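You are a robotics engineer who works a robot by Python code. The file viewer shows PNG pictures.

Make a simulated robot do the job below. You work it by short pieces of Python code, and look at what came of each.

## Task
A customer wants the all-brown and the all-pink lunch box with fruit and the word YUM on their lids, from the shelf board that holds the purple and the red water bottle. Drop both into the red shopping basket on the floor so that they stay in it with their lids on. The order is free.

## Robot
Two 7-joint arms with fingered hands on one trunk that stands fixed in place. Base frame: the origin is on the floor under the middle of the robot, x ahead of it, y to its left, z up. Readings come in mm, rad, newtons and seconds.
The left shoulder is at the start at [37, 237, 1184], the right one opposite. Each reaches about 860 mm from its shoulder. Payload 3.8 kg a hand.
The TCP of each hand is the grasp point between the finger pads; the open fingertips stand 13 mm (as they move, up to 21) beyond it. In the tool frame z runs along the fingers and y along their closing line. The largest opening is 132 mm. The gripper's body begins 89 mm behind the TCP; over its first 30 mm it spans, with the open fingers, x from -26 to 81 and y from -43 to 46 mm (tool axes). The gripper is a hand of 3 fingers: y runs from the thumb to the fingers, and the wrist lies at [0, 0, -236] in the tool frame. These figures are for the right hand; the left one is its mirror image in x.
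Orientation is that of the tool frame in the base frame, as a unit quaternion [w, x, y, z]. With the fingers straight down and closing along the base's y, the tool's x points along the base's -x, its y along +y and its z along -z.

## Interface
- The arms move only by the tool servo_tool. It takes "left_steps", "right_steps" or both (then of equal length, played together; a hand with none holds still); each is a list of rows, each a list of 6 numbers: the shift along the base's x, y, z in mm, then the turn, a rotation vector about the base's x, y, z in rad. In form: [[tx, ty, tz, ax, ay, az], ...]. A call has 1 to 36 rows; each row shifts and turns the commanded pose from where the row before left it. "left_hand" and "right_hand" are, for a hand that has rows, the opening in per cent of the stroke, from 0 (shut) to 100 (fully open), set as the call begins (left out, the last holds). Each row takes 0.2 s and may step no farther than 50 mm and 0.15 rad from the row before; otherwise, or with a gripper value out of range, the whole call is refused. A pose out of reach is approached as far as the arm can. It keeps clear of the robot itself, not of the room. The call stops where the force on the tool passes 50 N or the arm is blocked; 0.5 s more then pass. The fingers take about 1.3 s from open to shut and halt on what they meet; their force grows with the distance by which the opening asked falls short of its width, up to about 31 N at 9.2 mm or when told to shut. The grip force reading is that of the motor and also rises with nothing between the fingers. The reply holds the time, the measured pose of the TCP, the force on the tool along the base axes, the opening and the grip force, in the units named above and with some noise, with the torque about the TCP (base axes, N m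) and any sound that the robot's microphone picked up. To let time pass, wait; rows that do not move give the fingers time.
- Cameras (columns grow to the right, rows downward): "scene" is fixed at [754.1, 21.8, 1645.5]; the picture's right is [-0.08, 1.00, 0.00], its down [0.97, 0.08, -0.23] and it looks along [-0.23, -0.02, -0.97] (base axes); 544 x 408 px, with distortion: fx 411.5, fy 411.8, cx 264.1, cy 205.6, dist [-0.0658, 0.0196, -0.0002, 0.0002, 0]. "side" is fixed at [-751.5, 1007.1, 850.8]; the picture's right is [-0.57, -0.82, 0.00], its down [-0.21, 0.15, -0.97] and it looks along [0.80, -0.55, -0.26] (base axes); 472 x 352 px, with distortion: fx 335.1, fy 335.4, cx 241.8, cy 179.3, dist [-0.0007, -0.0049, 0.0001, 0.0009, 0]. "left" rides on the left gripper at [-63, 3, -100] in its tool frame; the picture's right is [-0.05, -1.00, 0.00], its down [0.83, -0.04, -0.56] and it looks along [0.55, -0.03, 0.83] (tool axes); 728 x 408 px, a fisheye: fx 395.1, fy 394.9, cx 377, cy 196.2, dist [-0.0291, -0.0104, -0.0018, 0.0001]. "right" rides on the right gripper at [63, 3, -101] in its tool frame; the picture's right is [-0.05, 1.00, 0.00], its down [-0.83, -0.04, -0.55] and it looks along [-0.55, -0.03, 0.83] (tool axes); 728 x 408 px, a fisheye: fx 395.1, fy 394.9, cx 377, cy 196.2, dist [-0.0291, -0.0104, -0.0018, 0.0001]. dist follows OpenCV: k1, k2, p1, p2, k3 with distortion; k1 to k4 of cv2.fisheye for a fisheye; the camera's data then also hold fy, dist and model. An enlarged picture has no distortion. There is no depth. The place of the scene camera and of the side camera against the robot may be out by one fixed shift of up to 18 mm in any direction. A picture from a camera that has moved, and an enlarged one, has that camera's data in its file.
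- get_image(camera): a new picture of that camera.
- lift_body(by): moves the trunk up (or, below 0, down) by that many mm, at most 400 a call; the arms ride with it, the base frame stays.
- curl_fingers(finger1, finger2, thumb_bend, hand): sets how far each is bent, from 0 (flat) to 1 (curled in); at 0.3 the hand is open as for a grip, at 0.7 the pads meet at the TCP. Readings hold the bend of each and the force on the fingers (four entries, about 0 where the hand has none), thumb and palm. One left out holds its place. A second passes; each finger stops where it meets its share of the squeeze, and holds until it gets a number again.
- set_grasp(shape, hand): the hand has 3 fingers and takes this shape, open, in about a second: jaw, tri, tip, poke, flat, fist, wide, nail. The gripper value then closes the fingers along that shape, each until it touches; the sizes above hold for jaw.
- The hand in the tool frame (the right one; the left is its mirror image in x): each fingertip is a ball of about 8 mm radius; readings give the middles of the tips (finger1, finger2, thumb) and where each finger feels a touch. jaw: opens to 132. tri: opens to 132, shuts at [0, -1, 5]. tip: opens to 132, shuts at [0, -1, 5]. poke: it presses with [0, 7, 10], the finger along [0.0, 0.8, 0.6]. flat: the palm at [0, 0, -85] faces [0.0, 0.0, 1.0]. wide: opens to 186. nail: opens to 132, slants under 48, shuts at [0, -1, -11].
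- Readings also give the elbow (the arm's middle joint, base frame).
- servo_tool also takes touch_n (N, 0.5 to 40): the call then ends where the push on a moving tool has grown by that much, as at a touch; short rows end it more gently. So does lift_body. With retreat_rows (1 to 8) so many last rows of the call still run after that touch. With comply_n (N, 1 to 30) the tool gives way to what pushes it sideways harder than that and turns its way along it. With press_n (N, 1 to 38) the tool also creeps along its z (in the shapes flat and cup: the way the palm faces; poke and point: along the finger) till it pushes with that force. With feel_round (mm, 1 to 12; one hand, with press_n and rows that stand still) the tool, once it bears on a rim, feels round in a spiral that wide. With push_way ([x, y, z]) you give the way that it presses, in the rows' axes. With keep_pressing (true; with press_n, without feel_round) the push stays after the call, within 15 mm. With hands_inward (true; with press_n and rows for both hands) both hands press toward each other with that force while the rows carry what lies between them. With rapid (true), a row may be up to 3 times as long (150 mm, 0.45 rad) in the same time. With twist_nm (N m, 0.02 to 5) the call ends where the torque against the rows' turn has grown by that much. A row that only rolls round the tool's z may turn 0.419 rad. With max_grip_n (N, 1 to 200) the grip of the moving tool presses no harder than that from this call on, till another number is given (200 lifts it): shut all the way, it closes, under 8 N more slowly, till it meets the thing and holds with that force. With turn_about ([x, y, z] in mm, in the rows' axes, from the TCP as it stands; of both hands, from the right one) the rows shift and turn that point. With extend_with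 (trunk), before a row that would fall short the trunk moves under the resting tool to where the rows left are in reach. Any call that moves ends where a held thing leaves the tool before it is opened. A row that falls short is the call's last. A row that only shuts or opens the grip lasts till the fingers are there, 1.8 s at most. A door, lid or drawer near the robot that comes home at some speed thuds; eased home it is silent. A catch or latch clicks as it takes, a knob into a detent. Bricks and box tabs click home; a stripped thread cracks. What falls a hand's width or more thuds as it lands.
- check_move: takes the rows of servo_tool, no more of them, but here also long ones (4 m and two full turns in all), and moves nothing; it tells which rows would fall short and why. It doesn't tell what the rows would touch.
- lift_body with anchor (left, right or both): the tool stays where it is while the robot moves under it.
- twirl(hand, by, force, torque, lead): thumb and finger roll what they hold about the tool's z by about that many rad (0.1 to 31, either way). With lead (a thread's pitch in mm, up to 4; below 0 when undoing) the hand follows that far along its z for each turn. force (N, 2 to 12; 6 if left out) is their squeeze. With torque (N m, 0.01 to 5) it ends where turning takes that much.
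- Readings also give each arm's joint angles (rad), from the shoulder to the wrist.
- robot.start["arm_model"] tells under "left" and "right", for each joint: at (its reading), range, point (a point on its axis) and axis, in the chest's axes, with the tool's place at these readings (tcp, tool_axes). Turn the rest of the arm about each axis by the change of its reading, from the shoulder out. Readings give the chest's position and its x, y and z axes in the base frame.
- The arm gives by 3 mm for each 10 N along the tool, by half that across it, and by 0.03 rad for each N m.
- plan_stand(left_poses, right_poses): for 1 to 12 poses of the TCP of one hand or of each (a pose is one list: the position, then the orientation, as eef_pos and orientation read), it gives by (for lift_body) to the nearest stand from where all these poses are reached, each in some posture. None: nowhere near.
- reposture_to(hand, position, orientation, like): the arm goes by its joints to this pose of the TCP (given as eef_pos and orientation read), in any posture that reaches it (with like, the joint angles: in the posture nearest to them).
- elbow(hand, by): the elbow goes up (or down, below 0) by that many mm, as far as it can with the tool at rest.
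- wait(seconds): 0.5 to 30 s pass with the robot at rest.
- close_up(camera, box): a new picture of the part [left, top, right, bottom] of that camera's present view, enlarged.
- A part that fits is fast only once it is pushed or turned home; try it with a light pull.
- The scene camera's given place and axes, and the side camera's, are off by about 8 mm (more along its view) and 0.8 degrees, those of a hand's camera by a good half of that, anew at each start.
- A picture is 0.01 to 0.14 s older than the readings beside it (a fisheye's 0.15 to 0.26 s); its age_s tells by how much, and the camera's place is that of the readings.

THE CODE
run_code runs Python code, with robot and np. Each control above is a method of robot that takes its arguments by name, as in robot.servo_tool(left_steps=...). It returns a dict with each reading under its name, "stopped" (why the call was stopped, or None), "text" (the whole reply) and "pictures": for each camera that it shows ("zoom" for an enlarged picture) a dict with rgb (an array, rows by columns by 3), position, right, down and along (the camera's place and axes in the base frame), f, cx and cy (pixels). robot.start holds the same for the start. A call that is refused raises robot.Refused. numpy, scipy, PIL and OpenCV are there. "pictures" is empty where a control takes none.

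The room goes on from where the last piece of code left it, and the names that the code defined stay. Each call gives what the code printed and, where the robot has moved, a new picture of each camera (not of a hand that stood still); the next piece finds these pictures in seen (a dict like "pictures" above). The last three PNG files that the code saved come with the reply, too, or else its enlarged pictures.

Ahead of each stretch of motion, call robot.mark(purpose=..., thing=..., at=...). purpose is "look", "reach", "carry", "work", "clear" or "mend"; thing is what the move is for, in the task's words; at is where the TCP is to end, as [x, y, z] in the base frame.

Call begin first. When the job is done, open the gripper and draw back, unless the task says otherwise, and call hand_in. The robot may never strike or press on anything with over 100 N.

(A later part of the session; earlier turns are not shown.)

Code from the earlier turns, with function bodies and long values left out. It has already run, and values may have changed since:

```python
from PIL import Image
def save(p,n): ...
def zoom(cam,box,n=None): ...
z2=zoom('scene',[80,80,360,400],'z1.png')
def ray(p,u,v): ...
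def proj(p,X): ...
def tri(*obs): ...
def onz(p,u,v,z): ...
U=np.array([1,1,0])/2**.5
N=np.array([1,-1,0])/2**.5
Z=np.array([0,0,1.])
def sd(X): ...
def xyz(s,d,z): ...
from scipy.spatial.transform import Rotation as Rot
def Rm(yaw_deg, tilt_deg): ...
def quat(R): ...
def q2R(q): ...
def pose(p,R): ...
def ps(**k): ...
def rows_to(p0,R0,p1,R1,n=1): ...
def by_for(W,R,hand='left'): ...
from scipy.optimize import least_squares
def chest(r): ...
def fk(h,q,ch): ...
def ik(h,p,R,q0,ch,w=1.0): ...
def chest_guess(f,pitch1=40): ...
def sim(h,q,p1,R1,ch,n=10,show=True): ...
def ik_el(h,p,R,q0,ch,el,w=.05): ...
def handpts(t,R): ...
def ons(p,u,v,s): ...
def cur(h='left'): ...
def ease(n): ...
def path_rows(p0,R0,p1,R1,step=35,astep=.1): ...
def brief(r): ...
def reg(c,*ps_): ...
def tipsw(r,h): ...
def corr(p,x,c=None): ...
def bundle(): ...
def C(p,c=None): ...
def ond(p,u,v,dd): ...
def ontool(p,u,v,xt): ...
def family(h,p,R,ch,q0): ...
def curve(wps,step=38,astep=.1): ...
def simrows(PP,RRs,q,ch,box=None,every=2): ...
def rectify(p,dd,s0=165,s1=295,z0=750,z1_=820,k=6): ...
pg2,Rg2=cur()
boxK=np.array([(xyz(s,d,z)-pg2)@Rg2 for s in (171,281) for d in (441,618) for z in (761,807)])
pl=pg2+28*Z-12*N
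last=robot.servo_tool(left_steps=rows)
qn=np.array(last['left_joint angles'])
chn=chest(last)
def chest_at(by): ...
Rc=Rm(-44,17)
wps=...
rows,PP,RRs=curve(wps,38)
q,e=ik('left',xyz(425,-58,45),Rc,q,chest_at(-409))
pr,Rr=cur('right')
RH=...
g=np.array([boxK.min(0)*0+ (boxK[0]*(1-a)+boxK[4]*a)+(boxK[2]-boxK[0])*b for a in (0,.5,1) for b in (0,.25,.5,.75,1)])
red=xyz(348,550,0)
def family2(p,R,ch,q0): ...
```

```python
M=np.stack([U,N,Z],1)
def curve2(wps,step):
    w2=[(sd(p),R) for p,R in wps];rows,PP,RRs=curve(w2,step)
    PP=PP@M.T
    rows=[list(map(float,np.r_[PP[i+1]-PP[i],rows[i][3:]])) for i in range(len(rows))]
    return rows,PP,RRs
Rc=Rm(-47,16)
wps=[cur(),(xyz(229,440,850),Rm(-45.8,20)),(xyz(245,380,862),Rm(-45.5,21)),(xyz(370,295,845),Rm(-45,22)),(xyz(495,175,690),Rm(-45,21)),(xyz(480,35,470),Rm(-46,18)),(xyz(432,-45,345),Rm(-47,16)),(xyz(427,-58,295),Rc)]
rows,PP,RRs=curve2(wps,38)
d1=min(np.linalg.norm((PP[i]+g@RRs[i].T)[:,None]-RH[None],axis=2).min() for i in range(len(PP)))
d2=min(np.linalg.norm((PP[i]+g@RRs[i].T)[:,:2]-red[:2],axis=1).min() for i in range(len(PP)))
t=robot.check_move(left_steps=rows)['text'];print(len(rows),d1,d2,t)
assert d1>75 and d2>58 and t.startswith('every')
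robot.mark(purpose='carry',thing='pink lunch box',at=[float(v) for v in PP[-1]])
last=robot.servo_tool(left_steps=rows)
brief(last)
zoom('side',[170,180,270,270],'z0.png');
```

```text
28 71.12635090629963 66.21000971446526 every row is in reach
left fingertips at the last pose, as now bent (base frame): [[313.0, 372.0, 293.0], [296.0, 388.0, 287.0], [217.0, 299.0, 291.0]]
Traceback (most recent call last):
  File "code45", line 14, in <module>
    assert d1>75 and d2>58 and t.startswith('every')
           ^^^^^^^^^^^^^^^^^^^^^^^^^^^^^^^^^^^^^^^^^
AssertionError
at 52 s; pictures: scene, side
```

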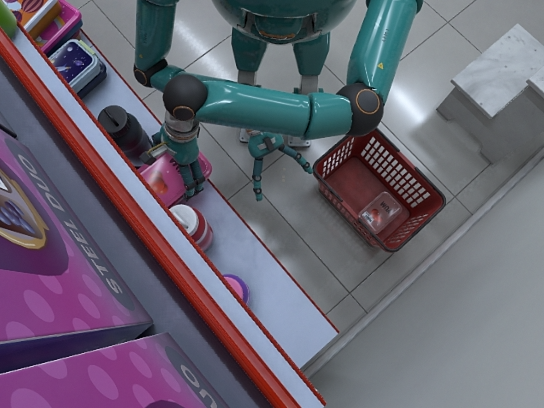

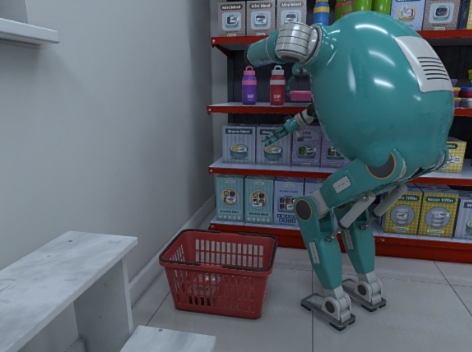

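```python
wps=[cur(),(xyz(229,440,852),Rm(-45.8,20)),(xyz(250,380,868),Rm(-45.5,21)),(xyz(385,290,850),Rm(-45,22)),(xyz(515,160,700),Rm(-45,21)),(xyz(490,20,470),Rm(-46,18)),(xyz(434,-48,345),Rm(-47,16)),(xyz(427,-58,295),Rc)]
rows,PP,RRs=curve2(wps,38)
D=np.array([np.linalg.norm((PP[i]+g@RRs[i].T)[:,None]-RH[None],axis=2).min(0) for i in range(len(PP))]);d1=D.min();print(D.min(0).round())
d2=min(np.linalg.norm((PP[i]+g@RRs[i].T)[:,:2]-red[:2],axis=1).min() for i in range(len(PP)))
t=robot.check_move(left_steps=rows)['text'];print(len(rows),d1,d2,t)
assert d1>75 and d2>58 and t.startswith('every')
robot.mark(purpose='carry',thing='pink lunch box',at=[float(v) for v in PP[-1]])
last=robot.servo_tool(left_steps=rows)
brief(last)
zoom('side',[170,180,270,270],'z0.png');
```

```text
[ 90. 156. 139. 156. 145. 201.  95. 112.  94.]
29 89.52529503700386 66.20513090929803 every row is in reach
left fingertips at the last pose, as now bent (base frame): [[313.0, 372.0, 294.0], [297.0, 388.0, 287.0], [217.0, 299.0, 292.0]]
t 58.2 stopped None
left_eef_pos [264.5, 341.7, 295.6]
left_orientation [0.127, 0.396, 0.908, -0.057]
left_contact_force [0.1, 0.3, -0.4]
left_moment [0.0, 0.0, -0.02]
left_opening 100.7
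left_grasp_force 9.0
left_finger forces [5.0, 3.9, 0.0, 0.0, 9.1, 0.0]
left_fingertips [[-12.3, 58.1, 5.5], [12.7, 56.7, 5.0], [0.5, -62.0, 4.6]]
left_joint angles [0.456, 1.068, -0.981, 1.541, -2.569, 0.367, -1.484]
left_elbow [105.1, 506.3, 777.0]
right_eef_pos [455.8, 41.1, 619.0]
right_elbow [185.9, -335.0, 668.8]
right_contact_force [-0.6, 0.0, -0.2]
chest position [58.6, -0.2, 980.4]
trunk travel left (down, up) [-276.0, 206.0]
sd tcp [428.65 -54.59 295.6 ] R elbow [-105.43  368.33  668.8 ] pitch 33.86237940322148
left_touch [[-12.0, 53.2, 5.1], [10.8, 52.3, 0.5], [-0.3, -56.2, -1.0]]
left joints allow a turn about the tool's z of [1.92, -5.76]
at 58 s; pictures: scene, left, side, z0.png
```

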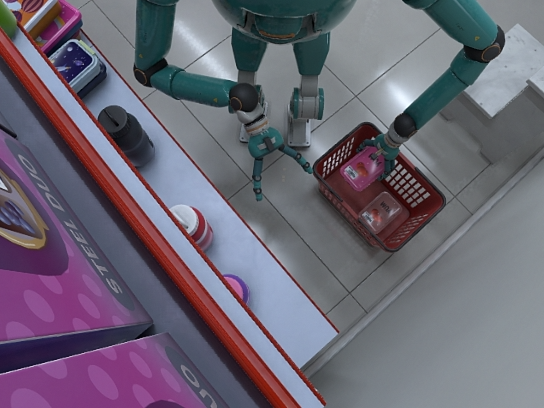

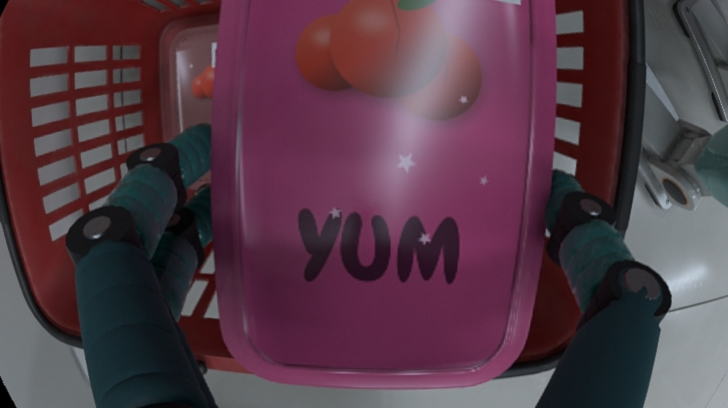

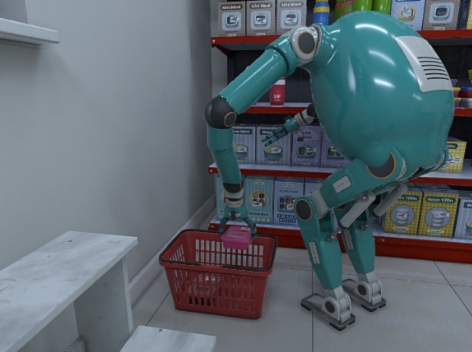

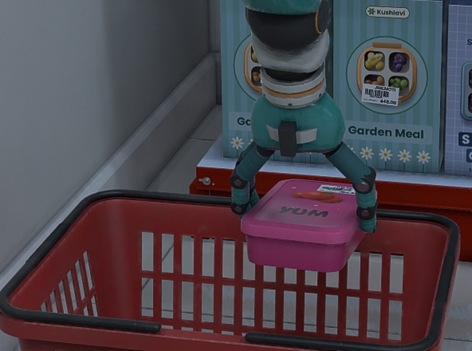

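```python
robot.mark(purpose='carry',thing='pink lunch box',at=[float(v) for v in xyz(427,-61,45)])
last=robot.lift_body(by=-110)
print(last['stopped'],sd(last['left_eef_pos']),last['left_joint angles'],last['left_contact_force'],'R elbow',sd(last['right_elbow']),last['right_contact_force'],last.get('heard'))
if last['stopped'] is None and sd(last['right_elbow'])[1]<383 and abs(sd(last['left_eef_pos'])[1]+55)<6:
    last=robot.lift_body(by=-80)
brief(last)
zoom('scene',[300,110,460,260],'z0.png');zoom('scene',[90,40,220,170],'z1.png');
```

```text
None [427.38 -56.14 185.3 ] [0.379, 1.018, -0.764, 1.566, -2.557, 0.407, -1.634] [0.1, -0.9, -1.1] R elbow [-104.79  371.37  555.1 ] [0.9, 0.0, -0.8] None
t 61.7 stopped None
left_eef_pos [260.9, 343.3, 106.4]
left_orientation [0.123, 0.396, 0.908, -0.058]
left_contact_force [0.1, 0.4, -1.0]
left_moment [0.05, 0.03, -0.03]
left_opening 100.7
left_grasp_force 9.4
left_finger forces [5.0, 3.8, 0.0, 0.1, 9.0, 0.0]
left_fingertips [[-12.3, 58.1, 5.5], [12.7, 56.7, 5.0], [0.5, -62.0, 4.6]]
left_joint angles [0.307, 1.007, -0.609, 1.649, -2.588, 0.443, -1.684]
left_elbow [82.7, 498.9, 575.6]
right_eef_pos [454.4, 39.4, 430.6]
right_elbow [190.2, -331.7, 455.9]
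right_contact_force [-0.2, -0.2, -0.1]
chest position [110.2, -0.4, 783.8]
trunk travel left (down, up) [-86.0, 396.0]
sd tcp [427.23 -58.27 106.4 ] R elbow [-100.06  369.04  455.9 ] pitch 45.32448496965842
left_touch [[-12.2, 53.4, 4.9], [11.6, 52.2, 0.0], [-0.3, -55.8, -1.4]]
at 62 s; pictures: scene, right, left, side, z0.png, z1.png
```

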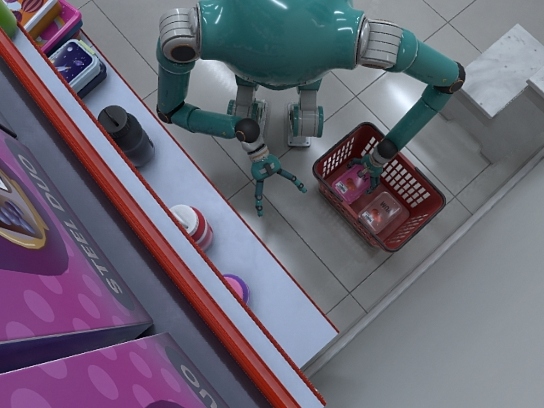

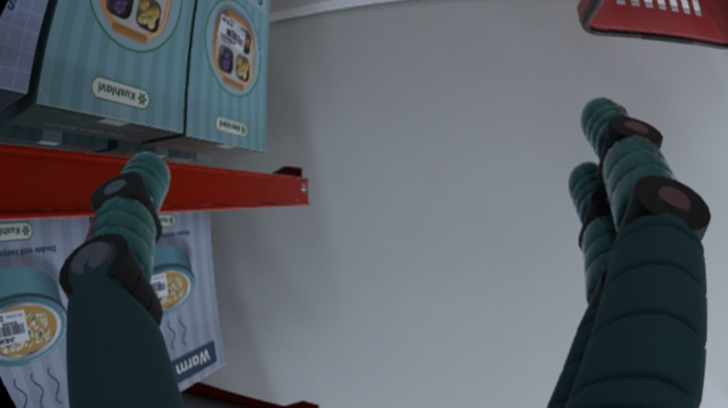

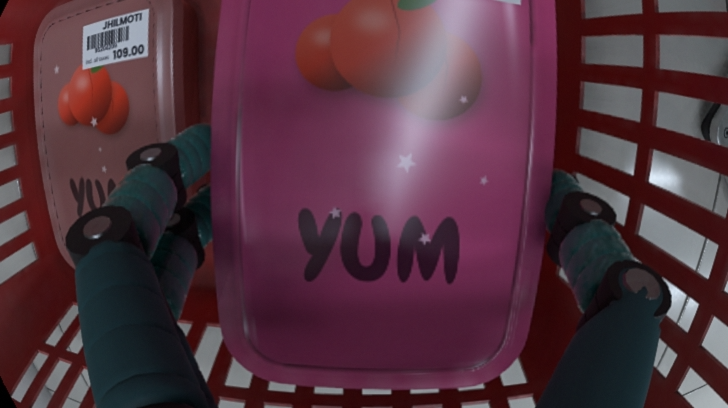

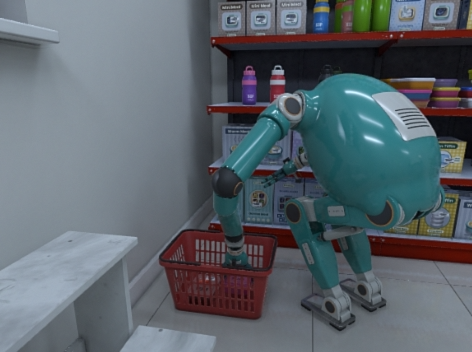

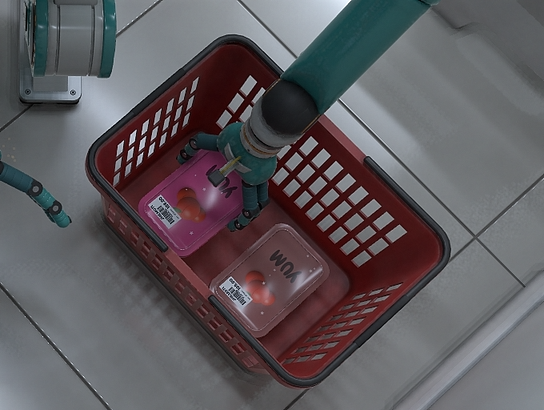

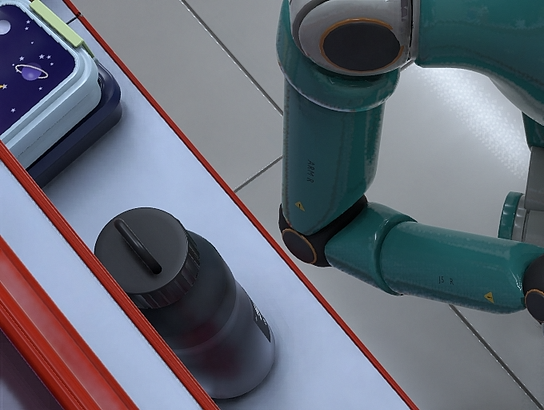

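```python
Rc=Rm(-47,18);pc=xyz(425,-60,60)
last=robot.servo_tool(left_steps=path_rows(*cur(),pc,Rc,22))
print(last['stopped'],sd(last['left_eef_pos']),last['left_contact_force'],last.get('heard'))
if last['stopped'] is None:
    last=robot.servo_tool(left_steps=[[0,0,-3,0,0,0]]*8,touch_n=2)
brief(last)
zoom('scene',[300,110,460,260],'z0.png');
```

```text
None [425.61 -58.48  59.  ] [-0.7, -0.2, -0.5] None
t 64.9 stopped stopped in row 8 (left hand): the force on the tool changed by as much as was asked; the commanded pose now lies on the row's line, as far along as the tool got
left_eef_pos [259.5, 341.6, 41.9]
left_orientation [0.145, 0.394, 0.905, -0.062]
left_contact_force [0.0, -0.5, 0.3]
left_moment [-0.07, -0.01, -0.04]
left_opening 100.0
left_grasp_force 8.9
left_finger forces [5.0, 5.1, 0.0, 0.0, 9.3, 0.0]
left_fingertips [[-12.3, 58.1, 5.5], [12.2, 55.9, 5.3], [0.5, -62.0, 4.6]]
left_joint angles [0.457, 0.895, -0.78, 1.314, -2.501, 0.211, -1.782]
left_elbow [103.4, 469.3, 534.1]
right_eef_pos [456.6, 40.2, 429.0]
right_elbow [189.9, -327.1, 454.9]
right_contact_force [0.2, 0.5, 1.0]
chest position [110.2, -0.4, 783.8]
trunk travel left (down, up) [-86.0, 396.0]
sd tcp [425.04 -58.05  41.9 ] R elbow [-97.02 365.57 454.9 ] pitch 45.32448496965842
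left_touch [[-11.8, 52.2, 5.5], [10.7, 52.0, 0.6], [0.1, -56.1, -1.2]]
left joints allow a turn about the tool's z of [1.745, -5.411]
stopped in row 8 (left hand) the force on the tool changed by as much as was asked; the commanded pose now lies on the row's line, as far along as the tool got
at 65 s; pictures: scene, left, side, z0.png
```

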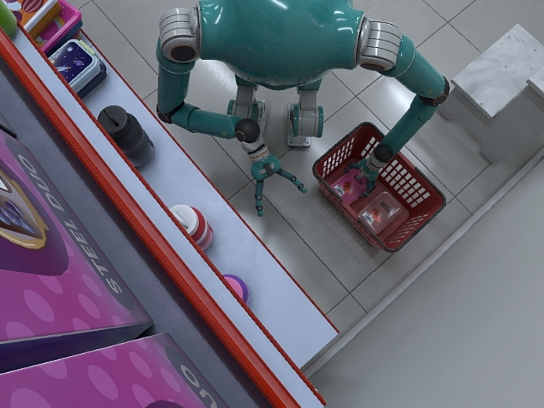

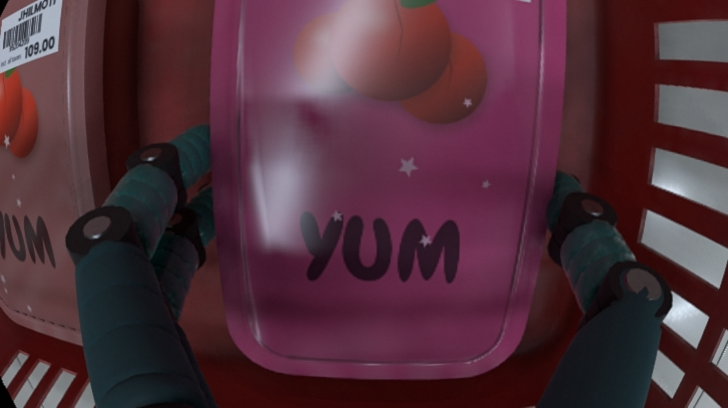

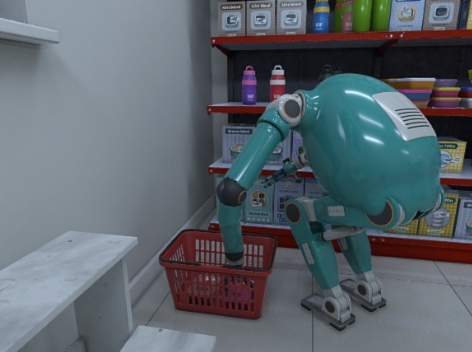

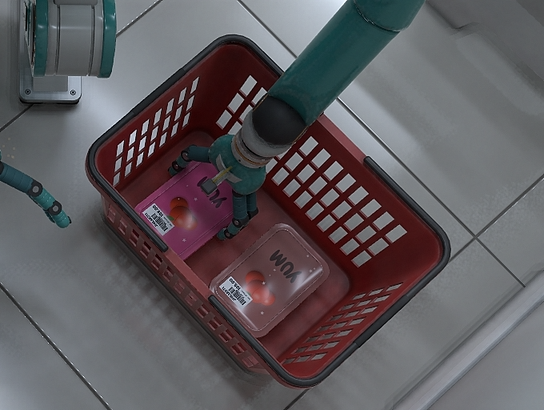

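```python
p0,R0=cur()
robot.mark(purpose='clear',thing='pink lunch box',at=[float(p0[0]),float(p0[1]),float(p0[2]+290)])
last=robot.servo_tool(left_steps=[[0]*6],left_hand=97)
print(last['stopped'],last['left_opening'],last['left_finger forces'],last.get('heard'))
if last['left_opening']>122:
    last=robot.servo_tool(left_steps=[[0,0,z,0,0,0] for z in (10,22,28,22,10)])
brief(last)
zoom('left',[20,0,330,380],'z0.png');zoom('right',[570,0,728,90],'z1.png');zoom('side',[165,255,270,325],'z2.png');
```

```text
None 127.5 [0.0, 0.1, 0.0, 0.0, 0.0, 0.0] None
t 67.6 stopped None
left_eef_pos [259.9, 340.1, 133.2]
left_orientation [0.144, 0.395, 0.905, -0.061]
left_contact_force [0.1, -0.5, -0.4]
left_moment [0.02, 0.07, 0.0]
left_opening 127.4
left_grasp_force 0.1
left_finger forces [0.0, 0.1, 0.1, 0.0, 0.0, 0.1]
left_fingertips [[-12.5, 72.1, 5.5], [11.7, 71.6, 5.7], [0.7, -73.2, 4.9]]
left_joint angles [0.218, 1.037, -0.536, 1.752, -2.615, 0.436, -1.672]
left_elbow [64.0, 508.6, 595.1]
right_eef_pos [456.6, 40.1, 428.9]
right_elbow [189.9, -327.1, 454.9]
right_contact_force [1.1, -0.3, 0.5]
chest position [110.2, -0.4, 783.8]
trunk travel left (down, up) [-86.0, 396.0]
sd tcp [424.26 -56.71 133.2 ] R elbow [-97.02 365.57 454.9 ] pitch 45.32448496965842
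left joints allow a turn about the tool's z of [1.745, -4.363]
at 68 s; pictures: scene, left, side, z0.png, z1.png, z2.png
```

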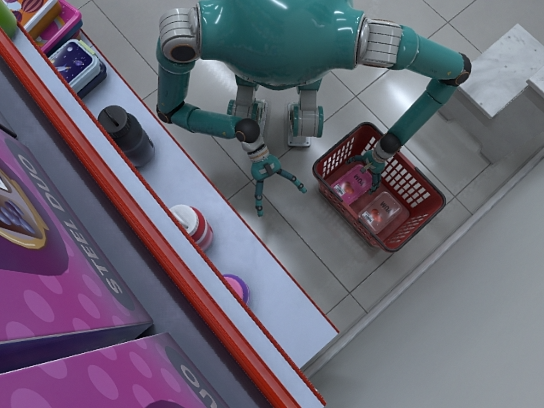

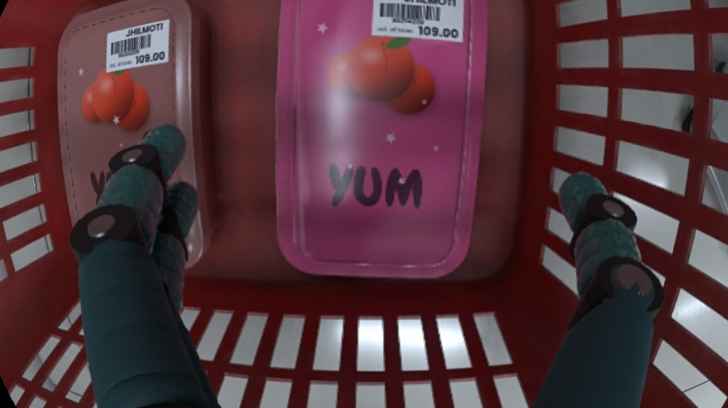

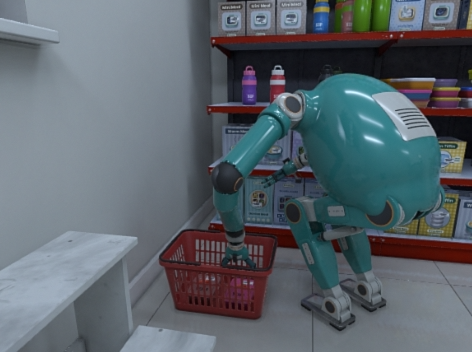

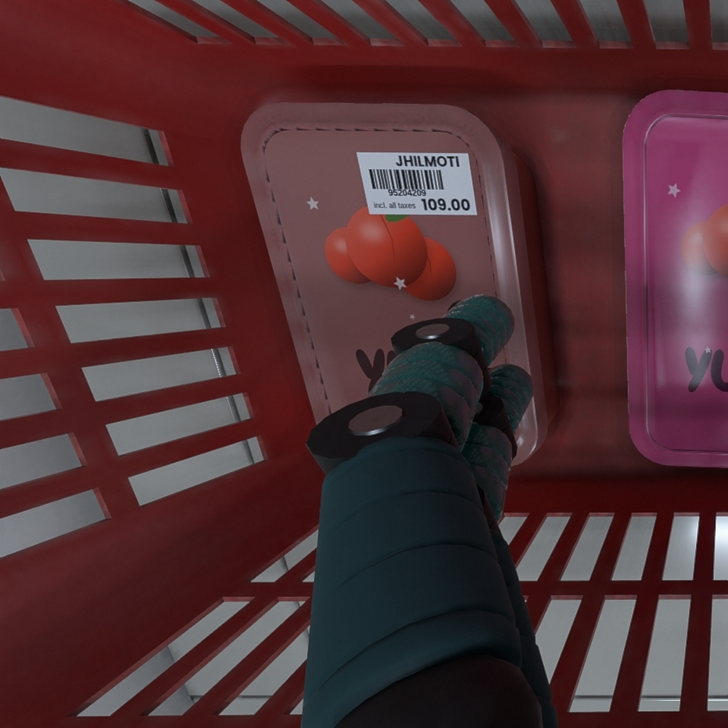

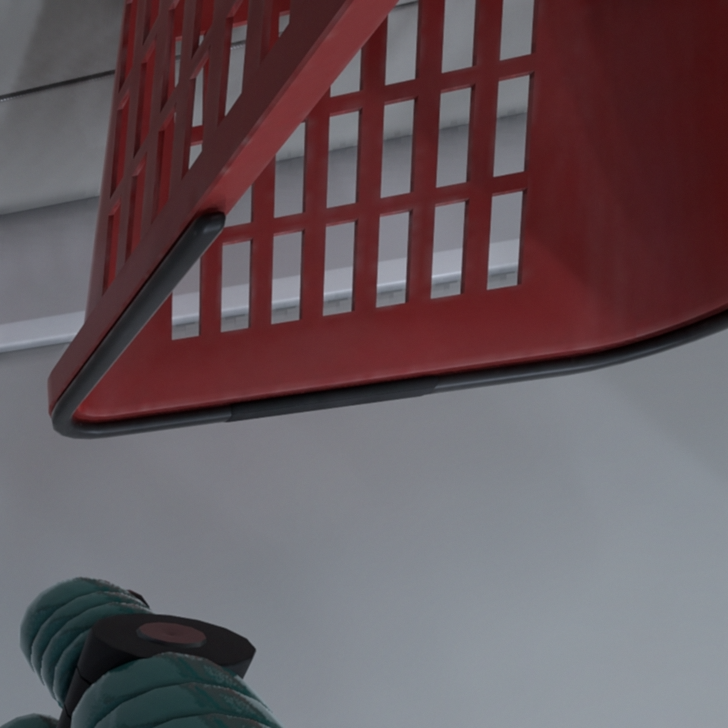

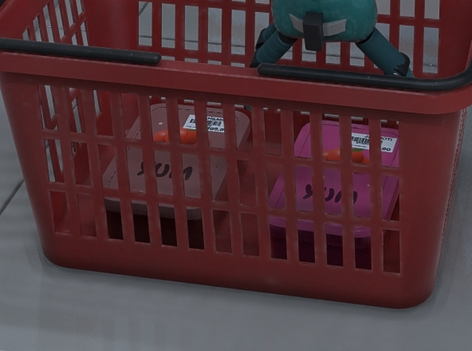

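```python
last=robot.lift_body(by=200)
brief(last)
f1=zoom('scene',[300,110,460,260],'z0.png')
f2=zoom('scene',[80,80,360,400])
Image.fromarray(np.hstack([z2['rgb'],f2['rgb']])).save('z1.png')
zoom('left',[200,40,560,340],'z2.png');
```

```text
t 70.6 stopped None
left_eef_pos [257.7, 341.3, 331.8]
left_orientation [0.144, 0.395, 0.905, -0.061]
left_contact_force [1.1, -1.1, 0.3]
left_moment [0.01, -0.01, -0.01]
left_opening 127.4
left_grasp_force 0.1
left_finger forces [0.0, 0.0, 0.1, 0.1, 0.0, 0.1]
left_fingertips [[-12.5, 72.1, 5.5], [11.7, 71.6, 5.7], [0.7, -73.2, 4.9]]
left_joint angles [0.236, 1.028, -0.675, 1.66, -2.471, 0.461, -1.742]
left_elbow [54.9, 506.3, 787.7]
right_eef_pos [453.9, 40.7, 628.1]
right_elbow [187.8, -336.6, 679.4]
right_contact_force [-0.2, -0.2, -0.6]
chest position [57.7, -0.6, 987.0]
trunk travel left (down, up) [-286.0, 196.0]
sd tcp [423.56 -59.11 331.8 ] R elbow [-105.22  370.81  679.4 ] pitch 33.408185217889596
at 71 s; pictures: scene, right, left, side, z0.png, z1.png, z2.png
```

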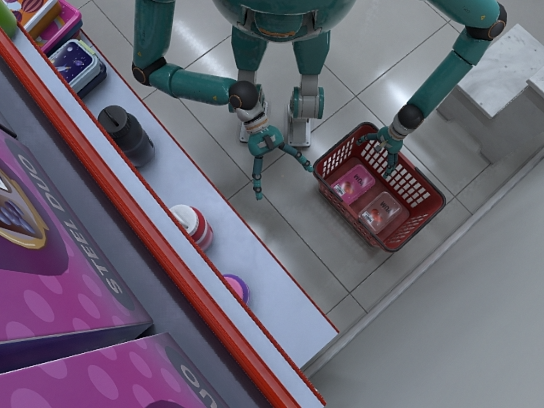

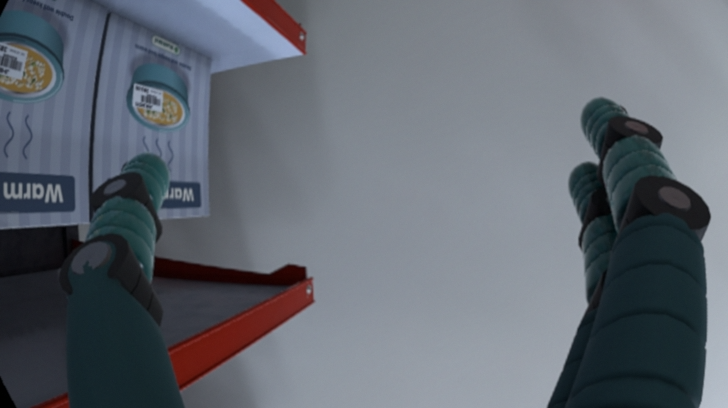

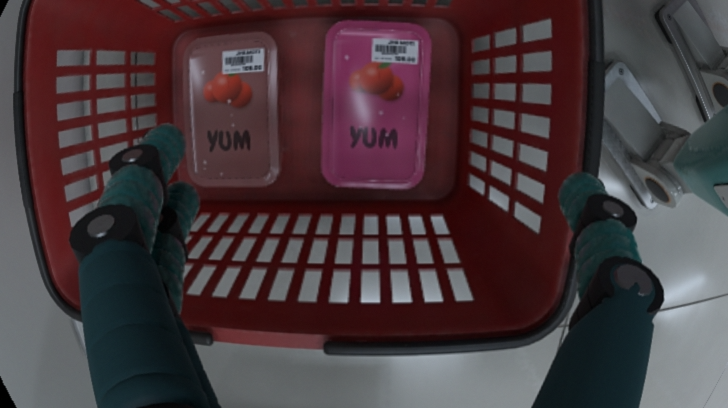

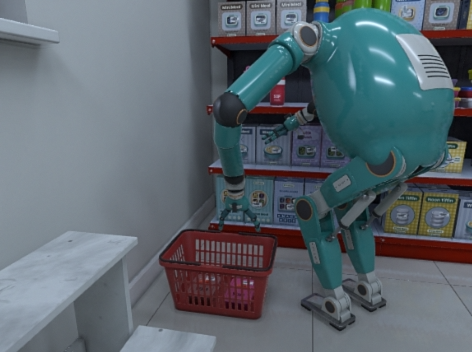

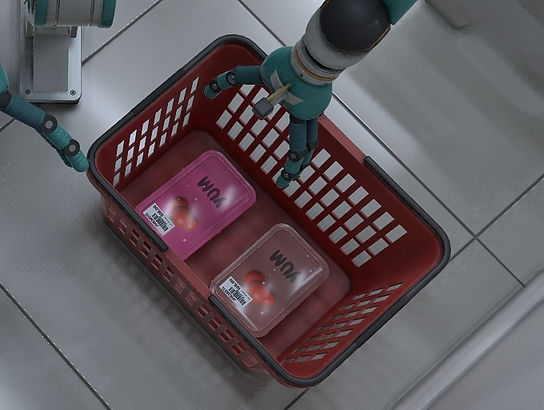

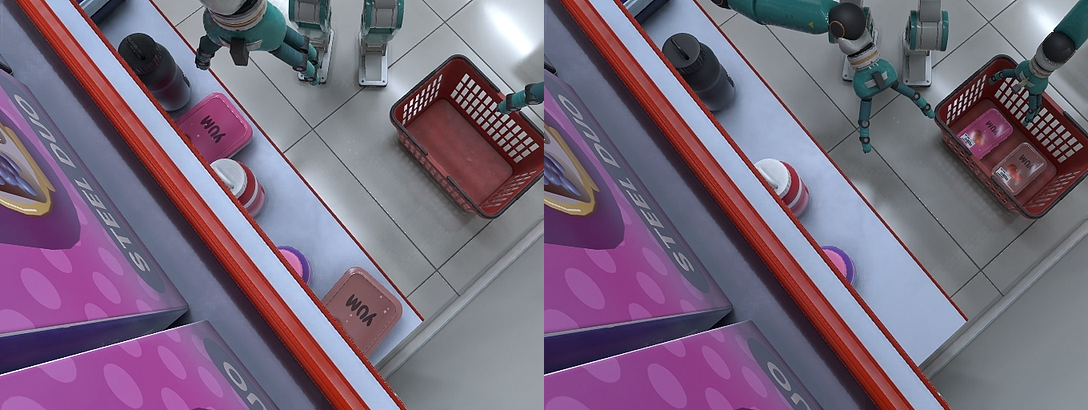

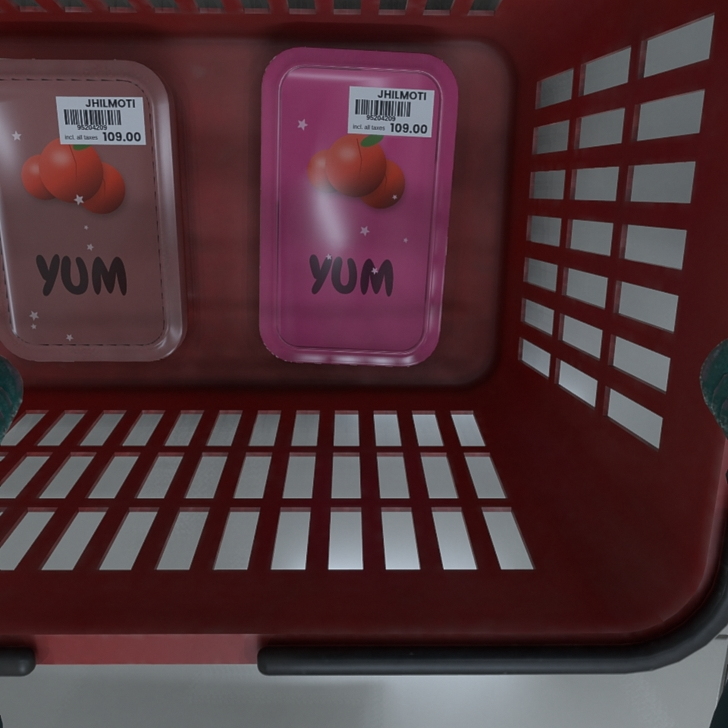

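Request:
hand_in()

```text
Handed in.
```

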